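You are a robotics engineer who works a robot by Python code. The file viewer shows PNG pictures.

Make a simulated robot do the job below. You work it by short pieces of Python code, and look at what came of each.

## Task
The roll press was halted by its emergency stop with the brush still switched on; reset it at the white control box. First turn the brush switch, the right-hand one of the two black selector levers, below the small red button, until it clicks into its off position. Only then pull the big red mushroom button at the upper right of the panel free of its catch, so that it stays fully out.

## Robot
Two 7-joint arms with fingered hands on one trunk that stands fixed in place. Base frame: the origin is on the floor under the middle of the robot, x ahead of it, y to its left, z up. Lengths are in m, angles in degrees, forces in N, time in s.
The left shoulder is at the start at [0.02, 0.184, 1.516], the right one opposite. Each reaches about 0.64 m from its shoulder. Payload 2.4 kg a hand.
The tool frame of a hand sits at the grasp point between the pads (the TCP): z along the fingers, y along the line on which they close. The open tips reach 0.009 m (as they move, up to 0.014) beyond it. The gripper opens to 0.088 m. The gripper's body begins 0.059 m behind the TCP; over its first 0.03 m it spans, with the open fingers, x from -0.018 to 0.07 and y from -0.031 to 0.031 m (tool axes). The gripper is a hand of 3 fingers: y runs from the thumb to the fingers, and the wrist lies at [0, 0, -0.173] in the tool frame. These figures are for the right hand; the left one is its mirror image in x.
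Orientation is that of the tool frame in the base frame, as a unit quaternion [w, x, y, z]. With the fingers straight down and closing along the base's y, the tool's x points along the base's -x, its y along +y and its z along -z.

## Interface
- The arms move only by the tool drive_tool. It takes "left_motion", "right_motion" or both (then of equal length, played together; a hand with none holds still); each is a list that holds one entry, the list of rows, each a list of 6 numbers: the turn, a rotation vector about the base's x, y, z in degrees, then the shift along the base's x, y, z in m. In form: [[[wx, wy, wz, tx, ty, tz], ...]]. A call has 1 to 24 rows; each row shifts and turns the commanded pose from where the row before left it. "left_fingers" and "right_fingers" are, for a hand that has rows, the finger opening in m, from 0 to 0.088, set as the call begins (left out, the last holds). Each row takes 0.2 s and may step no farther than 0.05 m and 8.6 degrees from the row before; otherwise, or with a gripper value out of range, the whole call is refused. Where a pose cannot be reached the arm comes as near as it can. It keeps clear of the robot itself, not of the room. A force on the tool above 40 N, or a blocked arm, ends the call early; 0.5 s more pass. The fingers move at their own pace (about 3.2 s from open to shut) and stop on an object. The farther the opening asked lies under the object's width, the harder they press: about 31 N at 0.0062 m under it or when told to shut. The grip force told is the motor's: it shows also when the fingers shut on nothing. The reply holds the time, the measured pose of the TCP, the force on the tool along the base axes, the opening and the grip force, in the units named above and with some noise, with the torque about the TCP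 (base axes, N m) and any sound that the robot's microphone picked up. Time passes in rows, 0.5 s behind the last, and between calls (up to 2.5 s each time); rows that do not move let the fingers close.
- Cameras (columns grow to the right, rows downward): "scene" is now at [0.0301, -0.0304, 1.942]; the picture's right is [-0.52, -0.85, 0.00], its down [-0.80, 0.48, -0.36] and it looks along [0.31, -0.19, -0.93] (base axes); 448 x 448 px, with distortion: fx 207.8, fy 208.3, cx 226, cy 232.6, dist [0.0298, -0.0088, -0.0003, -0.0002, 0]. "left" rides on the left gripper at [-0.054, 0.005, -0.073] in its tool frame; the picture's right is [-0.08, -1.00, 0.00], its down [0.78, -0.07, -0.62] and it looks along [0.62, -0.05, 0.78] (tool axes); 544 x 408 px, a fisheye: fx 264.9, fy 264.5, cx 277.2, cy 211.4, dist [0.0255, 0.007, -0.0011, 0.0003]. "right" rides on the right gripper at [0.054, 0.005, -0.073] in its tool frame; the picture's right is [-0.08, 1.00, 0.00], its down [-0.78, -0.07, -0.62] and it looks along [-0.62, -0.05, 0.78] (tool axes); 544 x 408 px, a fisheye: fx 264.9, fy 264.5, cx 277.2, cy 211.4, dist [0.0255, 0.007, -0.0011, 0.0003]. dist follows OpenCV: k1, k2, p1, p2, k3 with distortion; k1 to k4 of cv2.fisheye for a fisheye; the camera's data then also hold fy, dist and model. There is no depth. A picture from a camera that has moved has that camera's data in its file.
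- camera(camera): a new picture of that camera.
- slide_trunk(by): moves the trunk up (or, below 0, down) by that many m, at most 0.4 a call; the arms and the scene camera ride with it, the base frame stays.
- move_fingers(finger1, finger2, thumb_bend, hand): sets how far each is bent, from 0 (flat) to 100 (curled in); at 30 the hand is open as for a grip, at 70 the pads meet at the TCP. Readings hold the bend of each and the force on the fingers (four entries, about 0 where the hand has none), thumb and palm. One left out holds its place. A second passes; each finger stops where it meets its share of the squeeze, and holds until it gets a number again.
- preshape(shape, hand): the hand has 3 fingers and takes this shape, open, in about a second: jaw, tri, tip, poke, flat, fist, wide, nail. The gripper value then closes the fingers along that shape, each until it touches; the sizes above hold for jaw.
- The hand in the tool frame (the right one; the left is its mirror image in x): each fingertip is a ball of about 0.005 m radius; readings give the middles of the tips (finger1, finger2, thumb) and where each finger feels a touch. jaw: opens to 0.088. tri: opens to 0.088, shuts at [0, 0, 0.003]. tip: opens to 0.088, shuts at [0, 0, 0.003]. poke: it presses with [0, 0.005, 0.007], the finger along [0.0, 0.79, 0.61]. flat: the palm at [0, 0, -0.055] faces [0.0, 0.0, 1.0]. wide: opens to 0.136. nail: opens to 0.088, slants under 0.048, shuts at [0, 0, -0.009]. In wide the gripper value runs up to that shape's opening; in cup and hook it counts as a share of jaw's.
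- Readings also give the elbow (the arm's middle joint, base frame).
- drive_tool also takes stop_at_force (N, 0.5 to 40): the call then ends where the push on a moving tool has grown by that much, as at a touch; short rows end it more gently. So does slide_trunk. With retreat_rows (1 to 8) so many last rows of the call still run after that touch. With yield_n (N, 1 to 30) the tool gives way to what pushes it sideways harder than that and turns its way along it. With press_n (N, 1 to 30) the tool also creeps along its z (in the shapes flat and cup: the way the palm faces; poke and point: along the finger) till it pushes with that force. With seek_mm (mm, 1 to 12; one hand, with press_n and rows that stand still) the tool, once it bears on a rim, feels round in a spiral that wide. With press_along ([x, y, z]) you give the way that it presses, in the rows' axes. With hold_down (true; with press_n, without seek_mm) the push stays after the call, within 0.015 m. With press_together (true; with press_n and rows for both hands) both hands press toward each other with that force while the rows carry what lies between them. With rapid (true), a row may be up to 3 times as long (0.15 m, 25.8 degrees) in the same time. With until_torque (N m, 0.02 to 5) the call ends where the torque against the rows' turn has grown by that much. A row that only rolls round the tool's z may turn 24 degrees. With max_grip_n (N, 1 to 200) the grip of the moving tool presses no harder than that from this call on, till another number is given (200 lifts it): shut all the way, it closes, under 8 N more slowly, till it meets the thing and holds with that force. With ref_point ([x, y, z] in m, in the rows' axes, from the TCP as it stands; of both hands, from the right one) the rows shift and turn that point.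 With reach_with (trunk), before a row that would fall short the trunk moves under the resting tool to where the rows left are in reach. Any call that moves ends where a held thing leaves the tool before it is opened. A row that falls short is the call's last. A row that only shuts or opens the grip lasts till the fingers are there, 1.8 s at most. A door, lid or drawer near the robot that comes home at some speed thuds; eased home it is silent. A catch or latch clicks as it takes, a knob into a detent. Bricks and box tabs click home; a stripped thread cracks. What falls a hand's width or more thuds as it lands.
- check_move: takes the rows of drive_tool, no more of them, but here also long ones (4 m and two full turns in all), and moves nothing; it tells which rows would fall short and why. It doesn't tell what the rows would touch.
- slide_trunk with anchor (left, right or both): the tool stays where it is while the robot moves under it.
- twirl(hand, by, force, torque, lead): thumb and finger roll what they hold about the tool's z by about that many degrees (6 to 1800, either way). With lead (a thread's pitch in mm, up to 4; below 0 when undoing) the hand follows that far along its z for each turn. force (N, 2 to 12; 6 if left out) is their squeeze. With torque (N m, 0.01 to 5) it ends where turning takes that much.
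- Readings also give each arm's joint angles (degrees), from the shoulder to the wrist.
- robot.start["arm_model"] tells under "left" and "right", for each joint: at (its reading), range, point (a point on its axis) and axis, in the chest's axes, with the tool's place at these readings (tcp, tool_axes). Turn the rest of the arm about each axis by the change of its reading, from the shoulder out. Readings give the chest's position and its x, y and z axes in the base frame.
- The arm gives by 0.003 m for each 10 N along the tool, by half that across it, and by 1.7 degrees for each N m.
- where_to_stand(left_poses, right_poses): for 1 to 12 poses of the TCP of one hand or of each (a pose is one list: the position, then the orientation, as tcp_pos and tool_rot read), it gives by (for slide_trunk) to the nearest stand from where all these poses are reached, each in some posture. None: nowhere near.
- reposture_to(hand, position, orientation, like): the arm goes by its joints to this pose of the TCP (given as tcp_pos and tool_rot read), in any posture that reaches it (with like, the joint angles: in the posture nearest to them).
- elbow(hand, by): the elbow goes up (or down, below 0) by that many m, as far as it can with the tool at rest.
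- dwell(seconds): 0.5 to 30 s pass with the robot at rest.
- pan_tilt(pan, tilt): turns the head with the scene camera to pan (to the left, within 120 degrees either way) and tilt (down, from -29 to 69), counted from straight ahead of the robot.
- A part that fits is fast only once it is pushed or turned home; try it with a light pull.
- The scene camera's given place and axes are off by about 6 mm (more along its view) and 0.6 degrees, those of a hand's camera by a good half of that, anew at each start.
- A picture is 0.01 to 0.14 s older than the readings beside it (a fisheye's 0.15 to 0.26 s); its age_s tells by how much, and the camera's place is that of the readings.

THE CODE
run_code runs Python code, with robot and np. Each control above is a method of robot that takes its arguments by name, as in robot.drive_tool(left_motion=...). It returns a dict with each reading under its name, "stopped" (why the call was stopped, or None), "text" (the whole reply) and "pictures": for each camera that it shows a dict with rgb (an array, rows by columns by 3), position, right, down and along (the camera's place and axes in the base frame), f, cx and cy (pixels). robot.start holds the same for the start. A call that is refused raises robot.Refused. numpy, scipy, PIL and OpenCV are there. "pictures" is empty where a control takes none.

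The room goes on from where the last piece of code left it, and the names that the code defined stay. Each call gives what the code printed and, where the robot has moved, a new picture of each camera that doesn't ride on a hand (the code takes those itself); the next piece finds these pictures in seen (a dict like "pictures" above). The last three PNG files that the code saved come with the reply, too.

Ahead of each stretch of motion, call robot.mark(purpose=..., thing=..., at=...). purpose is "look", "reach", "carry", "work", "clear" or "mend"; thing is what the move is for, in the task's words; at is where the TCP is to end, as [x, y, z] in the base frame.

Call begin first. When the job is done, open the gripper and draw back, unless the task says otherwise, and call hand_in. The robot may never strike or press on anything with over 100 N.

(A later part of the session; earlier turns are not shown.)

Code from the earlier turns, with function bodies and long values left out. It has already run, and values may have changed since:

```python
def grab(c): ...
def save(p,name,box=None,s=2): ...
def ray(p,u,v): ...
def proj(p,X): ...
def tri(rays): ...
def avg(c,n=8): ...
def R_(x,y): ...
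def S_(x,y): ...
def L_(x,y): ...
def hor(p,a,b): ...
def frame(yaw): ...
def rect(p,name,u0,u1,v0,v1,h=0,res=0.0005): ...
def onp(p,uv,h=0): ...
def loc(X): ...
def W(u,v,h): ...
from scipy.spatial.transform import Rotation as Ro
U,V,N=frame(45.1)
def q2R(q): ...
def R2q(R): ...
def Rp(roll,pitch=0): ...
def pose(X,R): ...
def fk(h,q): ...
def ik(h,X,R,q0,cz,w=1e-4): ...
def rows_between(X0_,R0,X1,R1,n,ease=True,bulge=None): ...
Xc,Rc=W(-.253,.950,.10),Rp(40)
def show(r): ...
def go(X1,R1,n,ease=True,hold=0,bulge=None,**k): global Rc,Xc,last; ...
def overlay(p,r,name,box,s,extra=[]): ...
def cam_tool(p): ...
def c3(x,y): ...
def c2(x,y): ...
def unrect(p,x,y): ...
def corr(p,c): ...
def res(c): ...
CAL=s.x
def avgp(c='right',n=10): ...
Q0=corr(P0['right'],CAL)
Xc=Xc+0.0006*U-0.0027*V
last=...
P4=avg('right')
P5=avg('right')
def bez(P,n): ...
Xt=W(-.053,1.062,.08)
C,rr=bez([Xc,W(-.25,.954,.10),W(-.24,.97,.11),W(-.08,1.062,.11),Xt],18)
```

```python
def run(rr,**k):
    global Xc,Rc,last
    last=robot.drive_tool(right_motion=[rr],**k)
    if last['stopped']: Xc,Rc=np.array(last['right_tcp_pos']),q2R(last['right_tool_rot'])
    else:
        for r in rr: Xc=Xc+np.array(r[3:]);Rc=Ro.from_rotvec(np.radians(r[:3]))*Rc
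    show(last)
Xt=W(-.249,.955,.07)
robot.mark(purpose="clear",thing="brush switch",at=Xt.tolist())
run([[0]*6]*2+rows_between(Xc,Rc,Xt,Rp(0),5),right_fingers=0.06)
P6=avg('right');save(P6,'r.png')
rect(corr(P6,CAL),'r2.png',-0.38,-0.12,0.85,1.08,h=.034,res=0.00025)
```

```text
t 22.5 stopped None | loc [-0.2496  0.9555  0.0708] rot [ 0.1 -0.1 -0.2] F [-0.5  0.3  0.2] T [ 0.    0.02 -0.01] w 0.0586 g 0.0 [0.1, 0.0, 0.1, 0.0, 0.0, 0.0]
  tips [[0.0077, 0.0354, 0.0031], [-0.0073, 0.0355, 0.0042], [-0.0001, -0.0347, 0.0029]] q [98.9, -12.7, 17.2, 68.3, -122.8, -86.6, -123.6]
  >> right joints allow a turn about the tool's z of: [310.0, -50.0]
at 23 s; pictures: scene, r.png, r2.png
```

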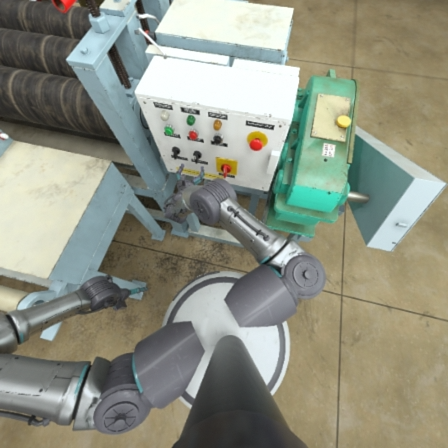

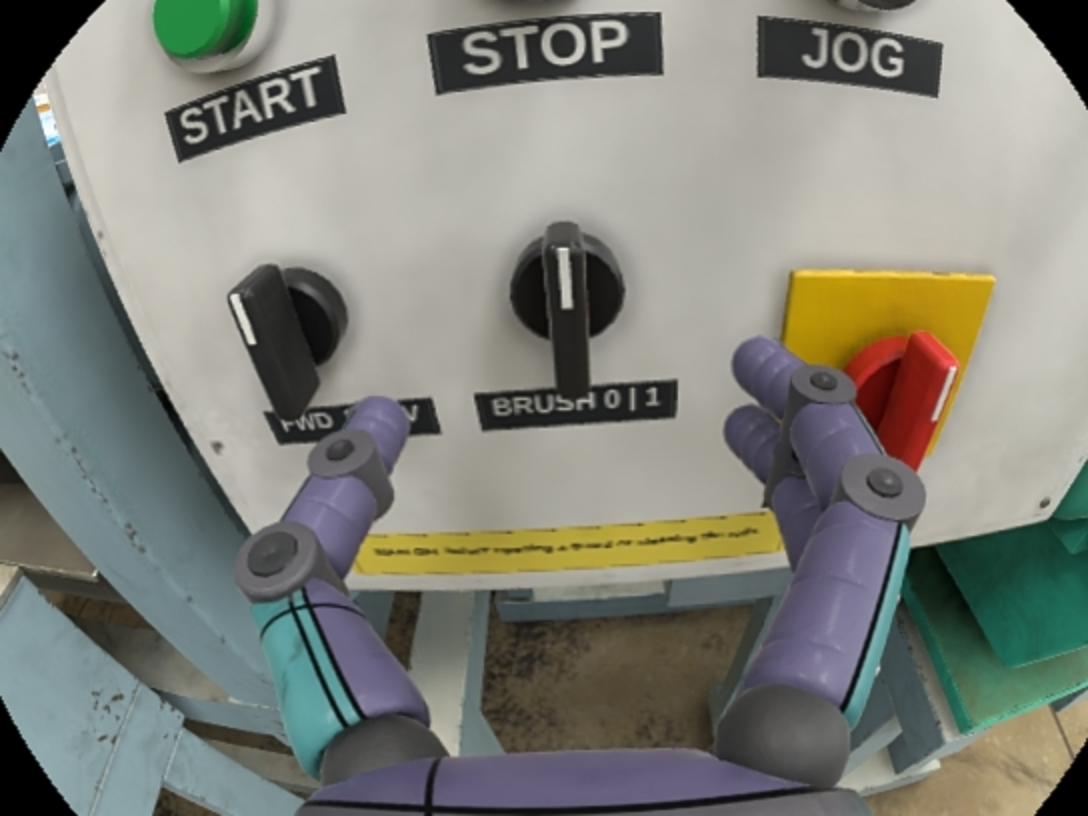

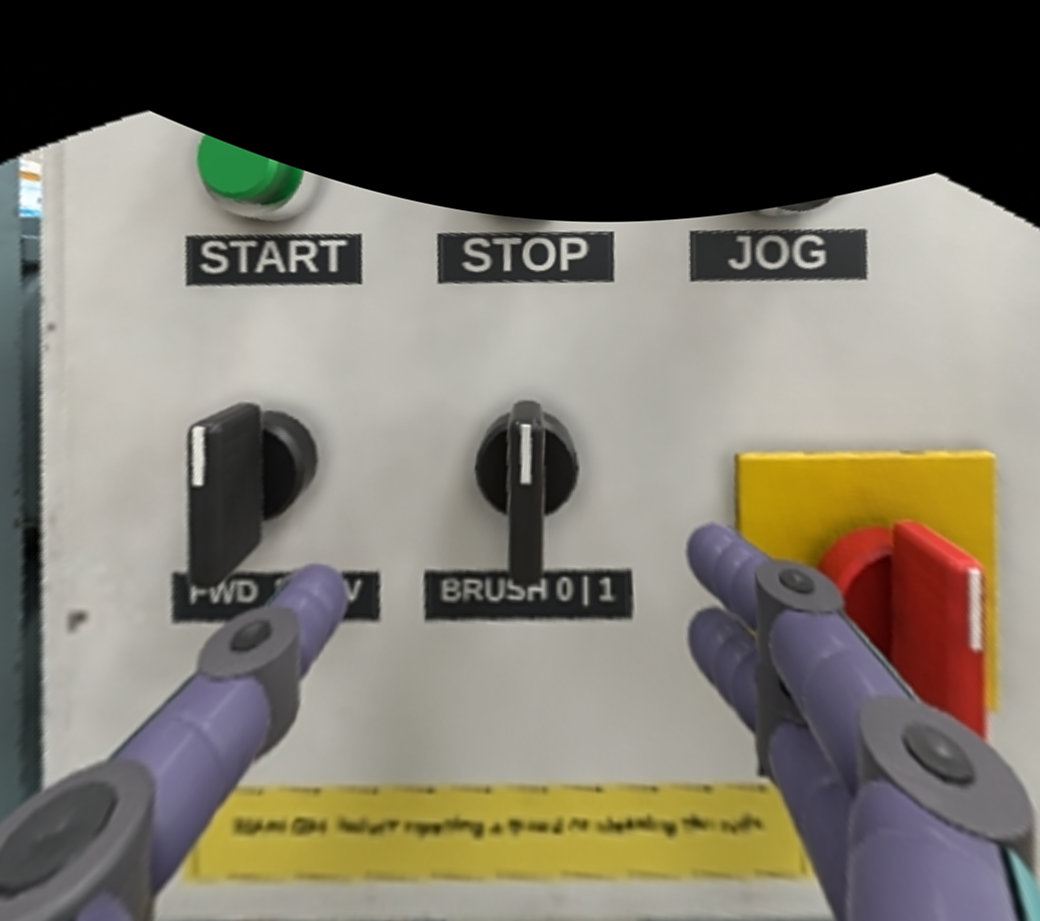

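```python
Xt=W(-.0494,1.061,.06)
C,rr=bez([Xc,W(-.23,.985,.09),W(-.07,1.061,.09),Xt],14)
print(robot.check_move(right_motion=[rr])['text'])
robot.mark(purpose="reach",thing="big red mushroom button",at=Xt.tolist())
run(rr,right_fingers=0.06)
P7=avg('right');save(P7,'r.png');Q7=corr(P7,CAL)
rect(Q7,'r2.png',-0.13,0.03,0.97,1.14,h=.002,res=0.0002)
print(loc(Q7['position']))
```

```text
every row is in reach
right fingertips at the last pose, as now bent (base frame): [[0.337, -0.343, 1.07], [0.338, -0.343, 1.054], [0.386, -0.293, 1.062]]
t 25.8 stopped None | loc [-0.049   1.0616  0.0619] rot [ 0.1 -0.1 -0.1] F [-1.1  0.3  0.5] T [-0.01  0.08 -0.02] w 0.0586 g 0.1 [0.0, 0.0, 0.0, 0.0, 0.0, 0.0]
  tips [[0.0077, 0.0354, 0.0031], [-0.0073, 0.0355, 0.0042], [-0.0001, -0.0347, 0.0029]] q [139.3, 8.6, 1.8, 135.4, -139.6, -92.0, -98.2]
  >> right joints allow a turn about the tool's z of: [310.0, -100.0]
[-0.04755656  1.11791986  0.13316561]
at 26 s; pictures: scene, r.png, r2.png
```

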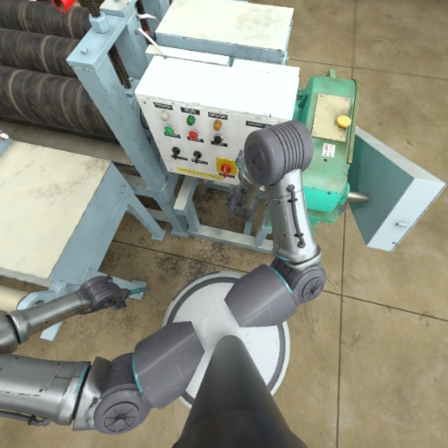

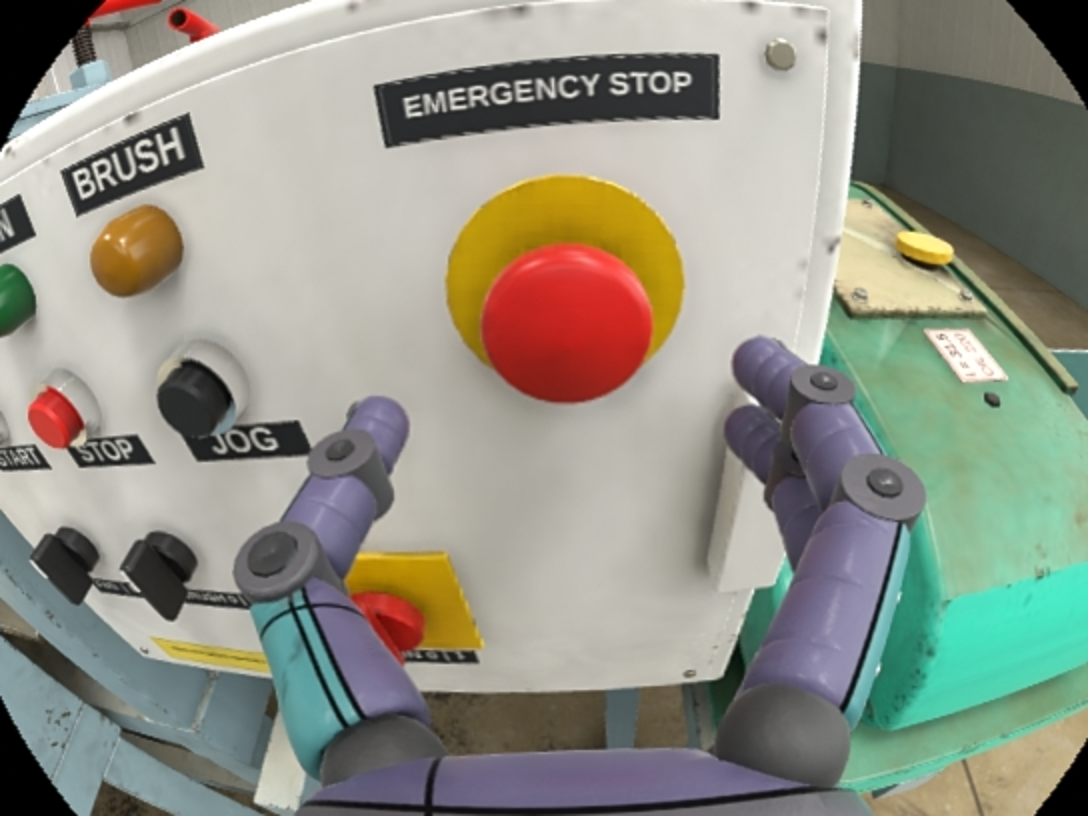

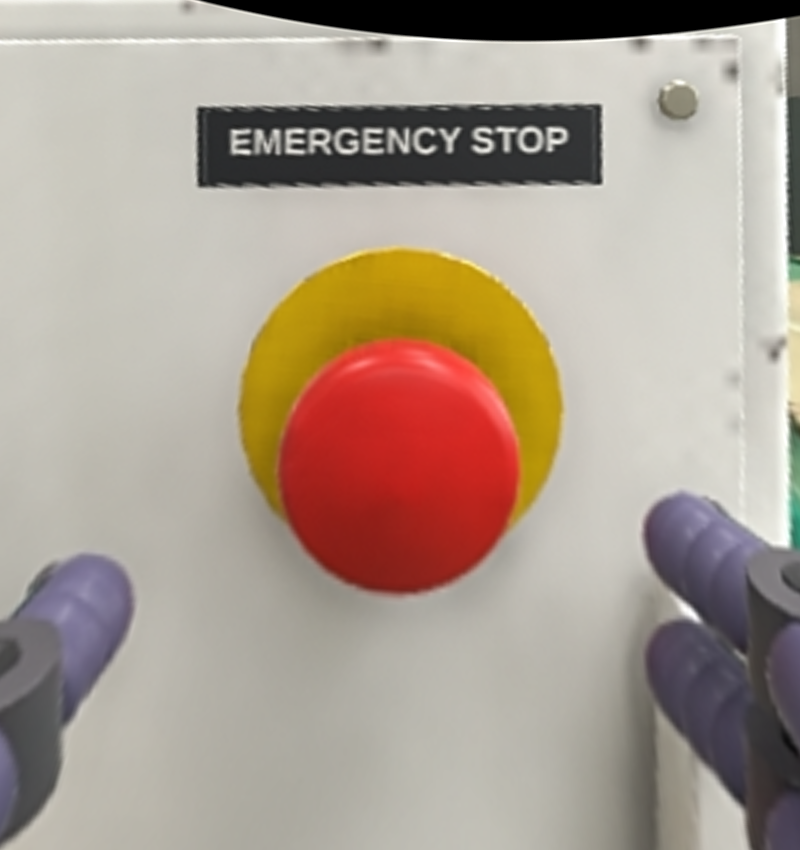

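```python
print(loc(Xc))
Xt=W(-.050,1.058,.016)
robot.mark(purpose="reach",thing="big red mushroom button",at=Xt.tolist())
go(Xt,Rp(0),9,ease=False,stop_at_force=5,right_fingers=0.052)
if not last['stopped']:
    run([[0]*6],right_fingers=0.0,max_grip_n=25)
P8=avg('right');save(P8,'r.png');Q8=corr(P8,CAL)
rect(Q8,'r2.png',-0.13,0.03,0.97,1.14,h=.002,res=0.0002)
print(loc(Q8['position']))
```

```text
[-0.0494  1.061   0.06  ]
t 27.9 stopped None | loc [-0.0498  1.0582  0.0159] rot [ 0.1 -0.1 -0.1] F [-0.4  0.7 -0. ] T [-0.01  0.03  0.01] w 0.051 g 0.0 [0.0, 0.1, 0.0, 0.0, 0.0, 0.0]
  tips [[0.008, 0.0307, 0.0032], [-0.0089, 0.0307, 0.0044], [-0.0007, -0.0324, 0.0024]] q [137.1, 11.9, -3.1, 125.3, -145.4, -84.6, -101.5]
  >> right joints allow a turn about the tool's z of: [300.0, -100.0]
t 29.8 stopped None | loc [-0.0519  1.0589  0.0139] rot [ 0.2 -0.2 -0.1] F [-3.2  0.1 -8. ] T [ 0.01 -0.08 -0.01] w 0.0236 g 24.9 [12.2, 10.8, 0.0, 0.0, 25.8, 0.1]
  tips [[0.0075, 0.0141, 0.0012], [-0.0084, 0.0122, 0.0009], [0.0004, -0.0136, 0.0003]] q [136.9, 12.0, -3.2, 124.6, -145.4, -84.2, -101.6]
  >> left_mean force: [0.02, -0.07, 0.06]
  >> right_mean force: [1.59, -0.87, -0.27]
  >> right_touch: [[0.0069, 0.0164, -0.004], [-0.0059, 0.022, -0.008], [0.0001, -0.0156, -0.0075]]
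  >> right joints allow a turn about the tool's z of: [300.0, -100.0]
[-0.0495231   1.11642106  0.08656039]
at 30 s; pictures: scene, r.png, r2.png
```

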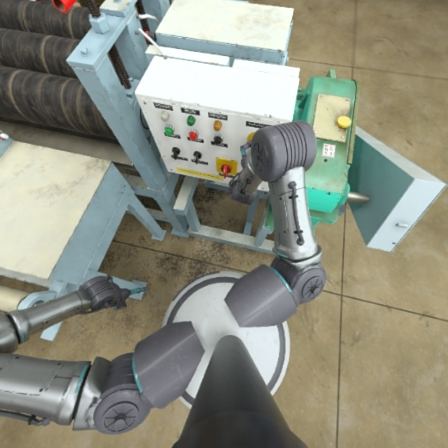

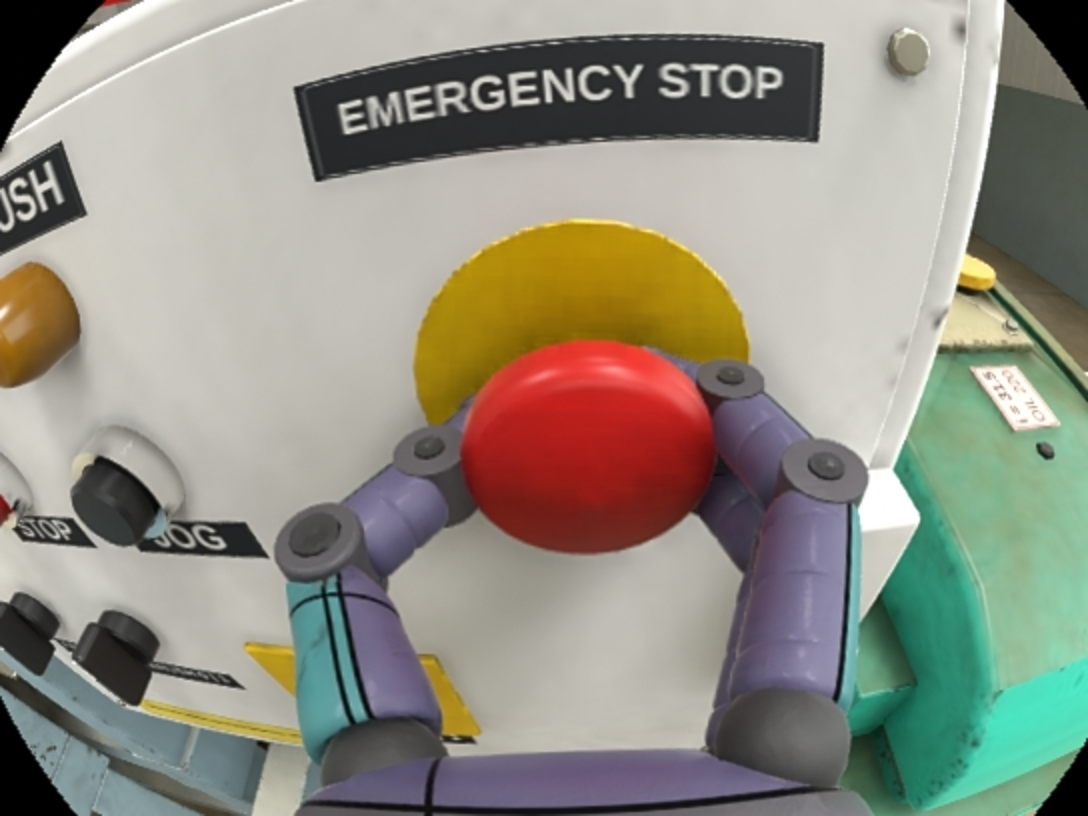

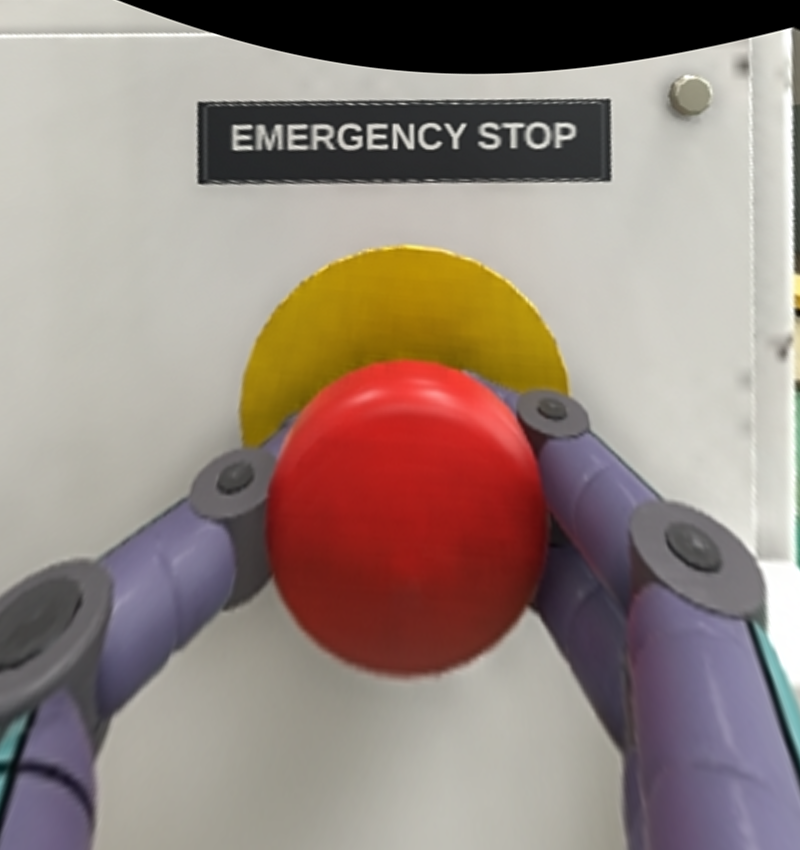

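```python
Xt=W(-.050,1.058,.032)
robot.mark(purpose="work",thing="big red mushroom button",at=Xt.tolist())
go(Xt,Rp(0),10,ease=False,stop_at_force=24)
P9=avg('right');save(P9,'r.png');Q9=corr(P9,CAL)
rect(Q9,'r2.png',-0.13,0.03,0.97,1.14,h=.002,res=0.0002)
def head(Q):
    im=rect(Q,'/tmp/t.bmp',-0.10,0.0,1.0,1.10,h=.002,res=0.0002).astype(int)
    m=(im[...,0]>2.2*im[...,1])&(im[...,0]>80)&(im[...,0]>2*im[...,2])
    w=np.sort(m.sum(1))[-8]*.0002;hc=loc(Q['position'])[2]
    return round(hc-(hc-.002)*.04/w,4)
print(loc(Q9['position']),[head(q) for q in (Q7,Q8,Q9)])
```

```text
t 32.6 stopped stopped in row 10 (right hand): the force on the tool changed by as much as was asked; the commanded pose now lies on the row's line, as far along as the tool got | loc [-0.052   1.0578  0.0201] rot [ 0.1 -0.1 -0.3] F [ -3.6   0.8 -10. ] T [ 0.03 -0.25  0.04] w 0.0223 g 25.0 [13.3, 12.6, 0.0, 0.0, 28.8, 0.1]
  tips [[0.0078, 0.0126, 0.002], [-0.0083, 0.0112, 0.0011], [0.0004, -0.0136, 0.0003]] q [137.1, 11.0, -2.8, 126.2, -144.5, -85.3, -100.6]
  >> right_touch: [[0.0067, 0.022, -0.009], [-0.0052, 0.0207, -0.0086], [0.0002, -0.0169, -0.0095]]
  >> right joints allow a turn about the tool's z of: [300.0, -100.0]
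  >> heard: click
  >> stopped in row 10 (right hand): the force on the tool changed by as much as was asked; the commanded pose now lies on the row's line, as far along as the tool got
[-0.04959925  1.11592224  0.09115127] [np.float64(0.0239), np.float64(0.0259), np.float64(0.0311)]
at 33 s; pictures: scene, r.png, r2.png
```

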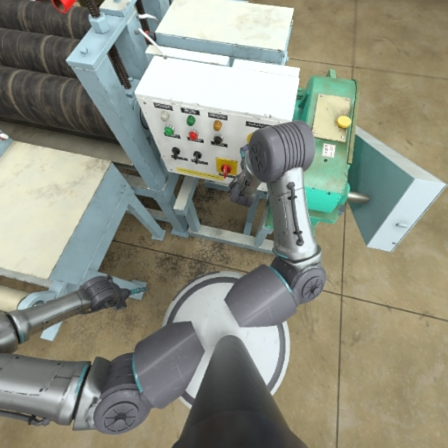

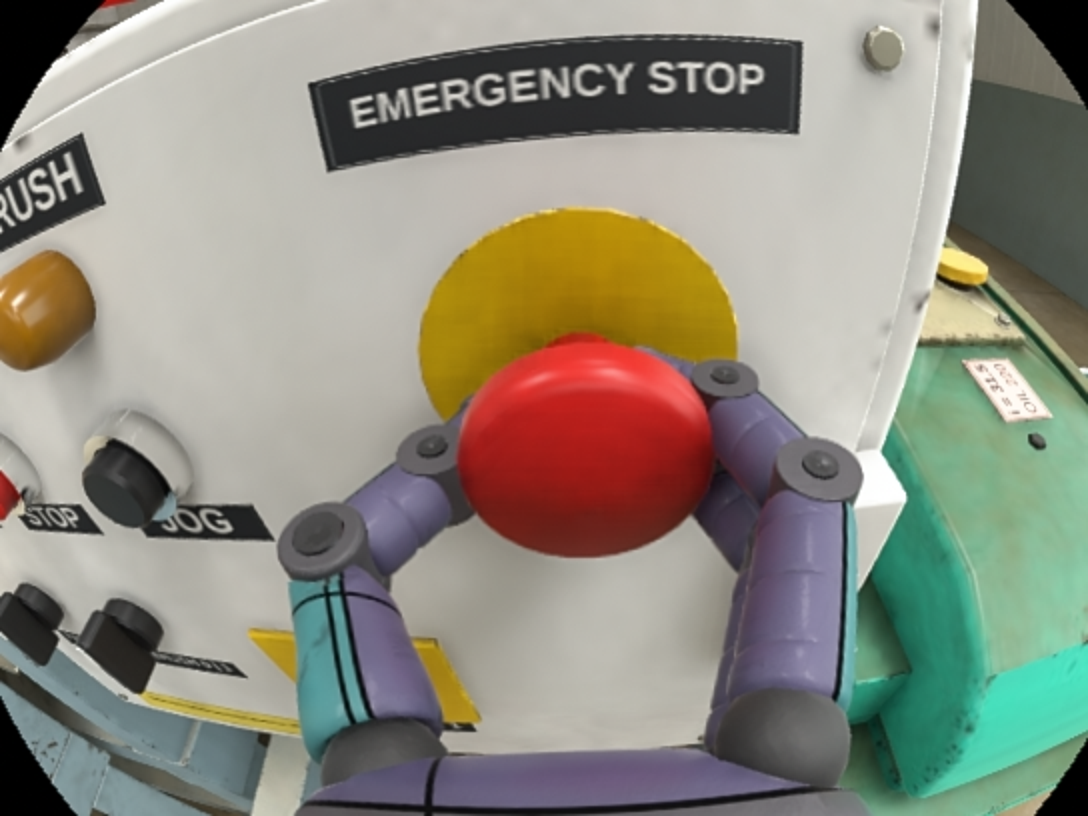

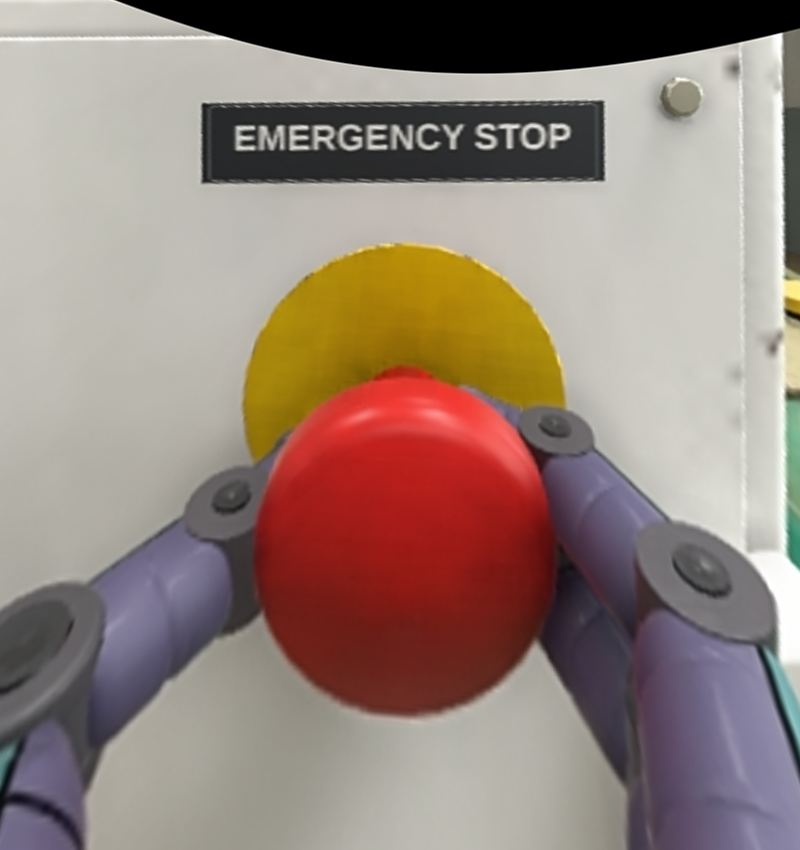

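```python
robot.mark(purpose="clear",thing="big red mushroom button",at=Xc.tolist())
run([[0]*6],right_fingers=0.058)
P10=avg('right');save(P10,'r.png');Q10=corr(P10,CAL)
rect(Q10,'r2.png',-0.13,0.03,0.97,1.14,h=.002,res=0.0002)
print(loc(Q10['position']),head(Q10))
```

```text
t 35.4 stopped None | loc [-0.052   1.0578  0.0195] rot [ 0.1 -0.  -1. ] F [-0.6  0.4  0.3] T [ 0.01 -0.01  0.  ] w 0.0551 g 0.0 [0.1, 0.0, 0.1, 0.0, 0.1, 0.0]
  tips [[0.0082, 0.0341, 0.0037], [-0.0079, 0.0339, 0.0029], [-0.0001, -0.0348, 0.0019]] q [136.7, 10.8, -2.6, 125.2, -143.5, -84.9, -101.1]
  >> left_mean force: [-0.18, 0.15, -0.17]
  >> right_mean force: [0.4, -0.57, -1.21]
  >> right joints allow a turn about the tool's z of: [300.0, -100.0]
[-0.04995375  1.11621928  0.09232563] 0.0337
at 35 s; pictures: scene, r.png, r2.png
```

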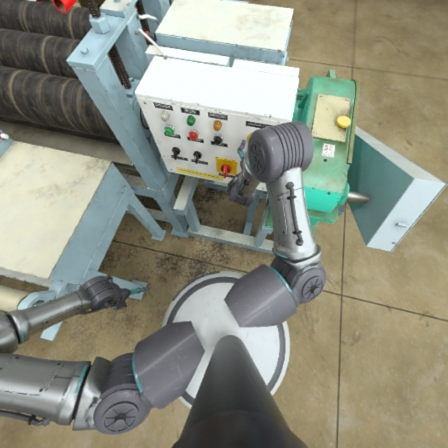

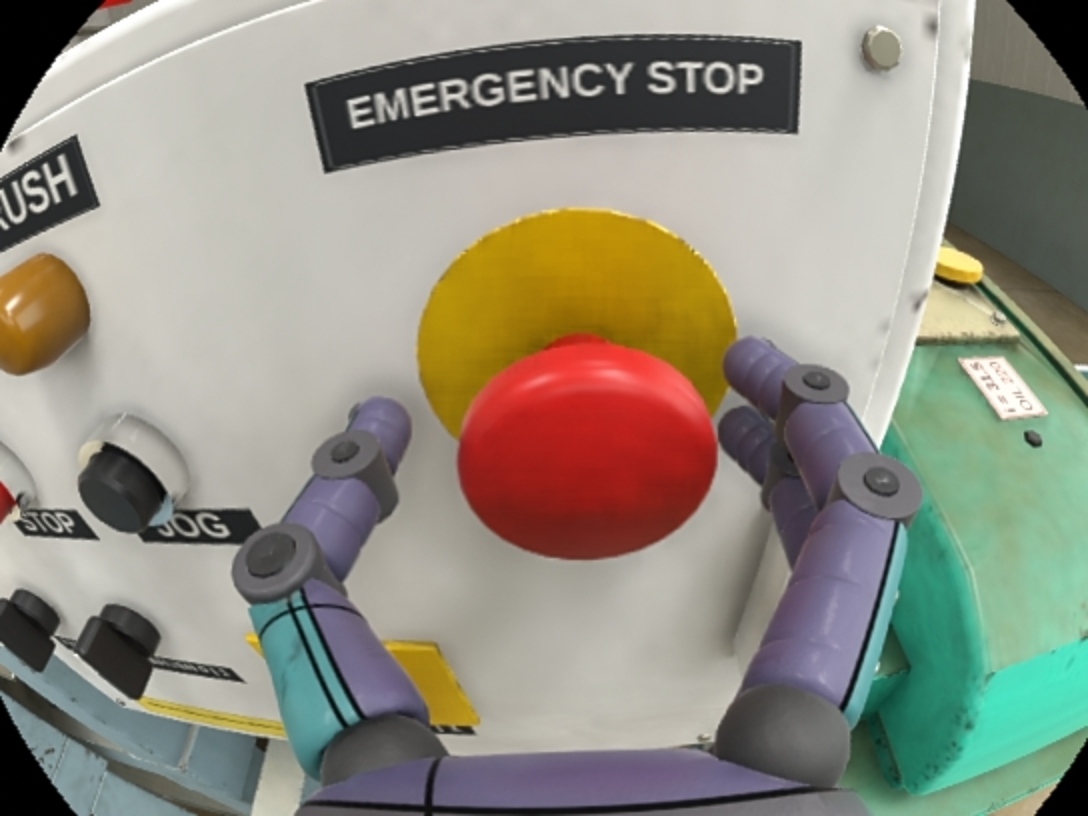

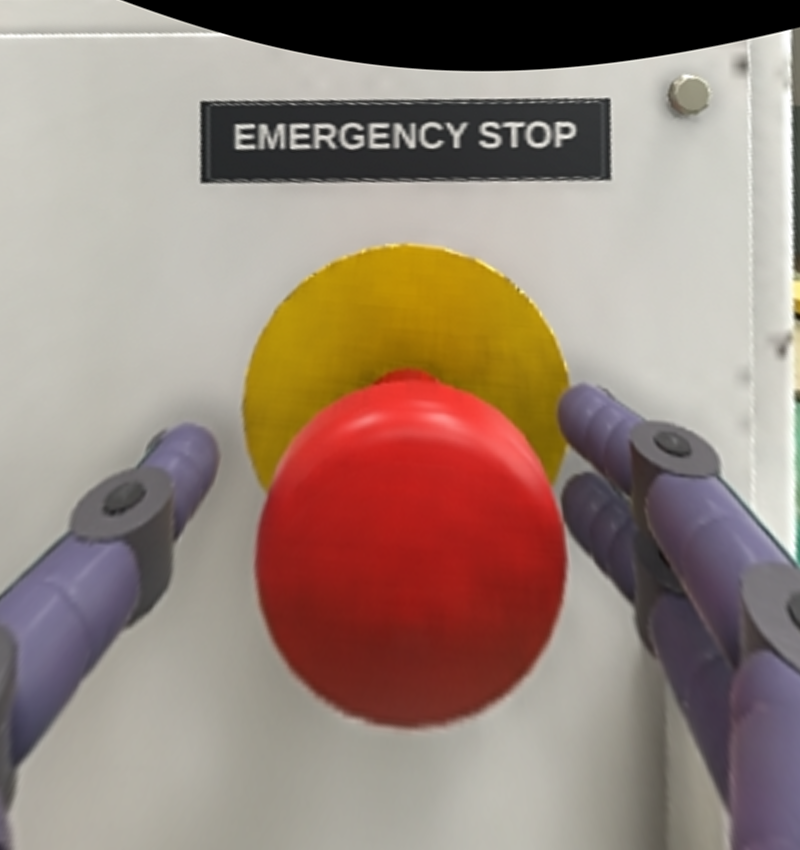

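```python
Xt=W(-.09,1.05,.135)
C,rr=bez([Xc,W(-.05,1.058,.08),W(-.055,1.058,.10),Xt],10)
t=robot.check_move(right_motion=[rr])['text'];print(t)
if t.startswith('every row'):
    robot.mark(purpose="clear",thing="big red mushroom button",at=Xt.tolist())
    run(rr,right_fingers=0.088)
    P11=avg('right');save(P11,'r.png');Q11=corr(P11,CAL)
    rect(Q11,'r2.png',-0.44,0.06,0.76,1.18,h=.034)
    print(head(Q11))
```

```text
every row is in reach
right fingertips at the last pose, as now bent (base frame): [[0.309, -0.259, 1.059], [0.309, -0.259, 1.043], [0.357, -0.209, 1.051]]
t 37.8 stopped None | loc [-0.0883  1.0507  0.1388] rot [ 0.  -0.1  0.1] F [-0.1  0.6 -0.6] T [0.04 0.01 0.04] w 0.0877 g 0.0 [0.1, 0.1, 0.0, 0.0, 0.1, 0.0]
  tips [[0.0085, 0.0499, 0.004], [-0.0075, 0.0499, 0.0033], [0.0003, -0.05, 0.0016]] q [136.9, -8.3, 18.7, 138.6, -115.8, -96.9, -91.2]
  >> right joints allow a turn about the tool's z of: [270.0, -80.0]
0.0319
at 38 s; pictures: scene, r.png, r2.png
```

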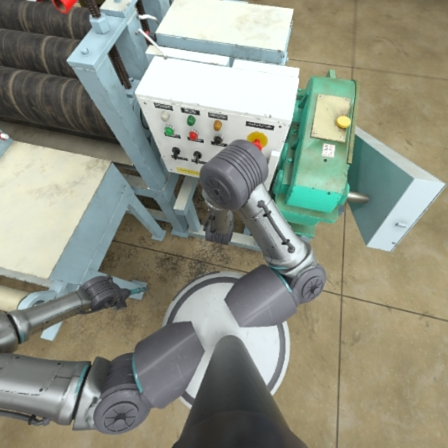

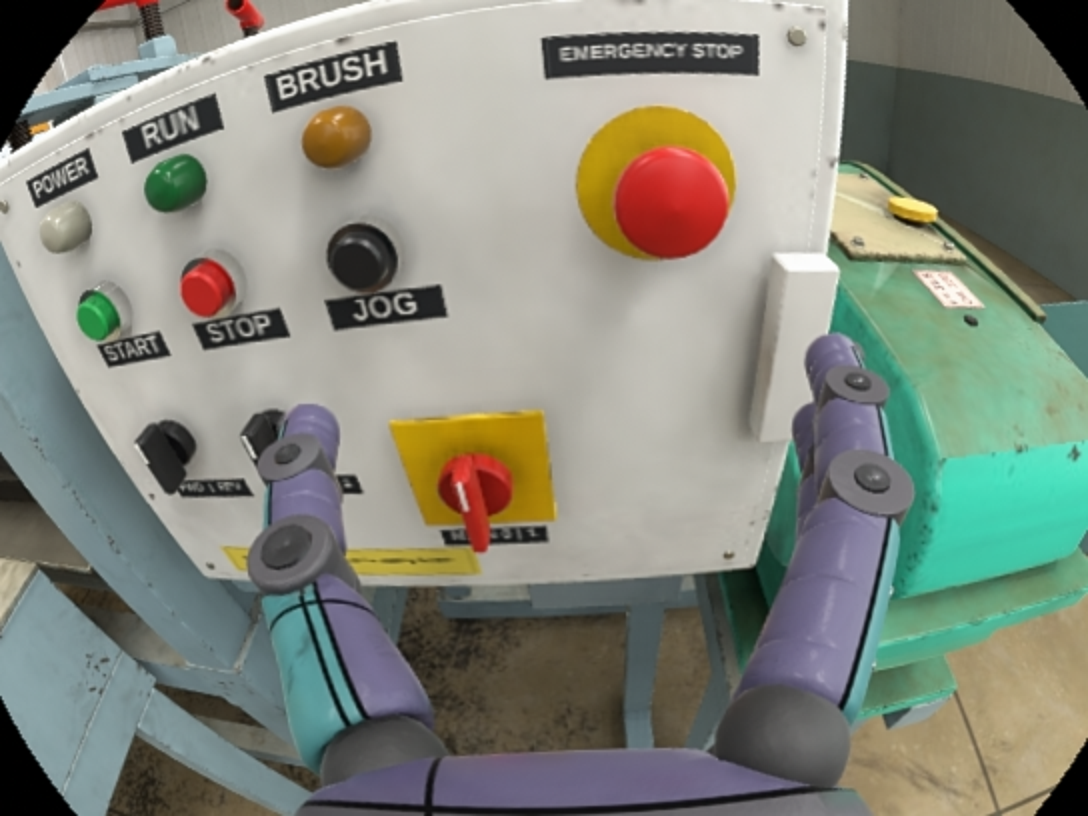

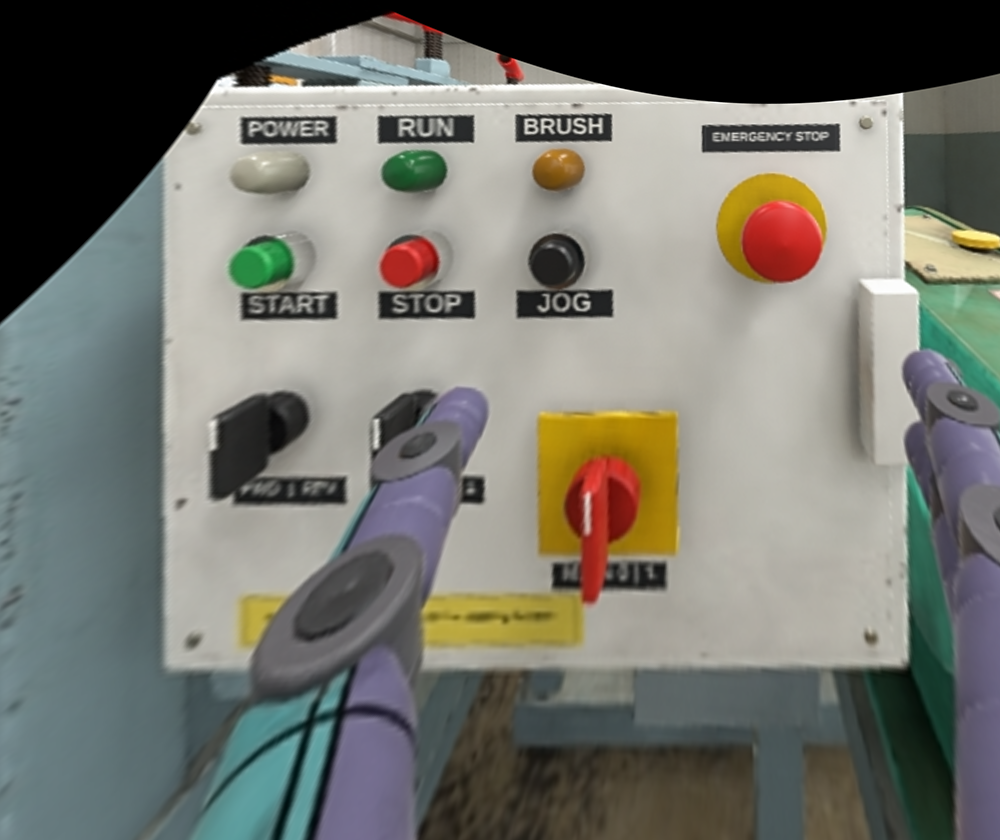

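Request:
hand_in()

```text
Handed in.
```

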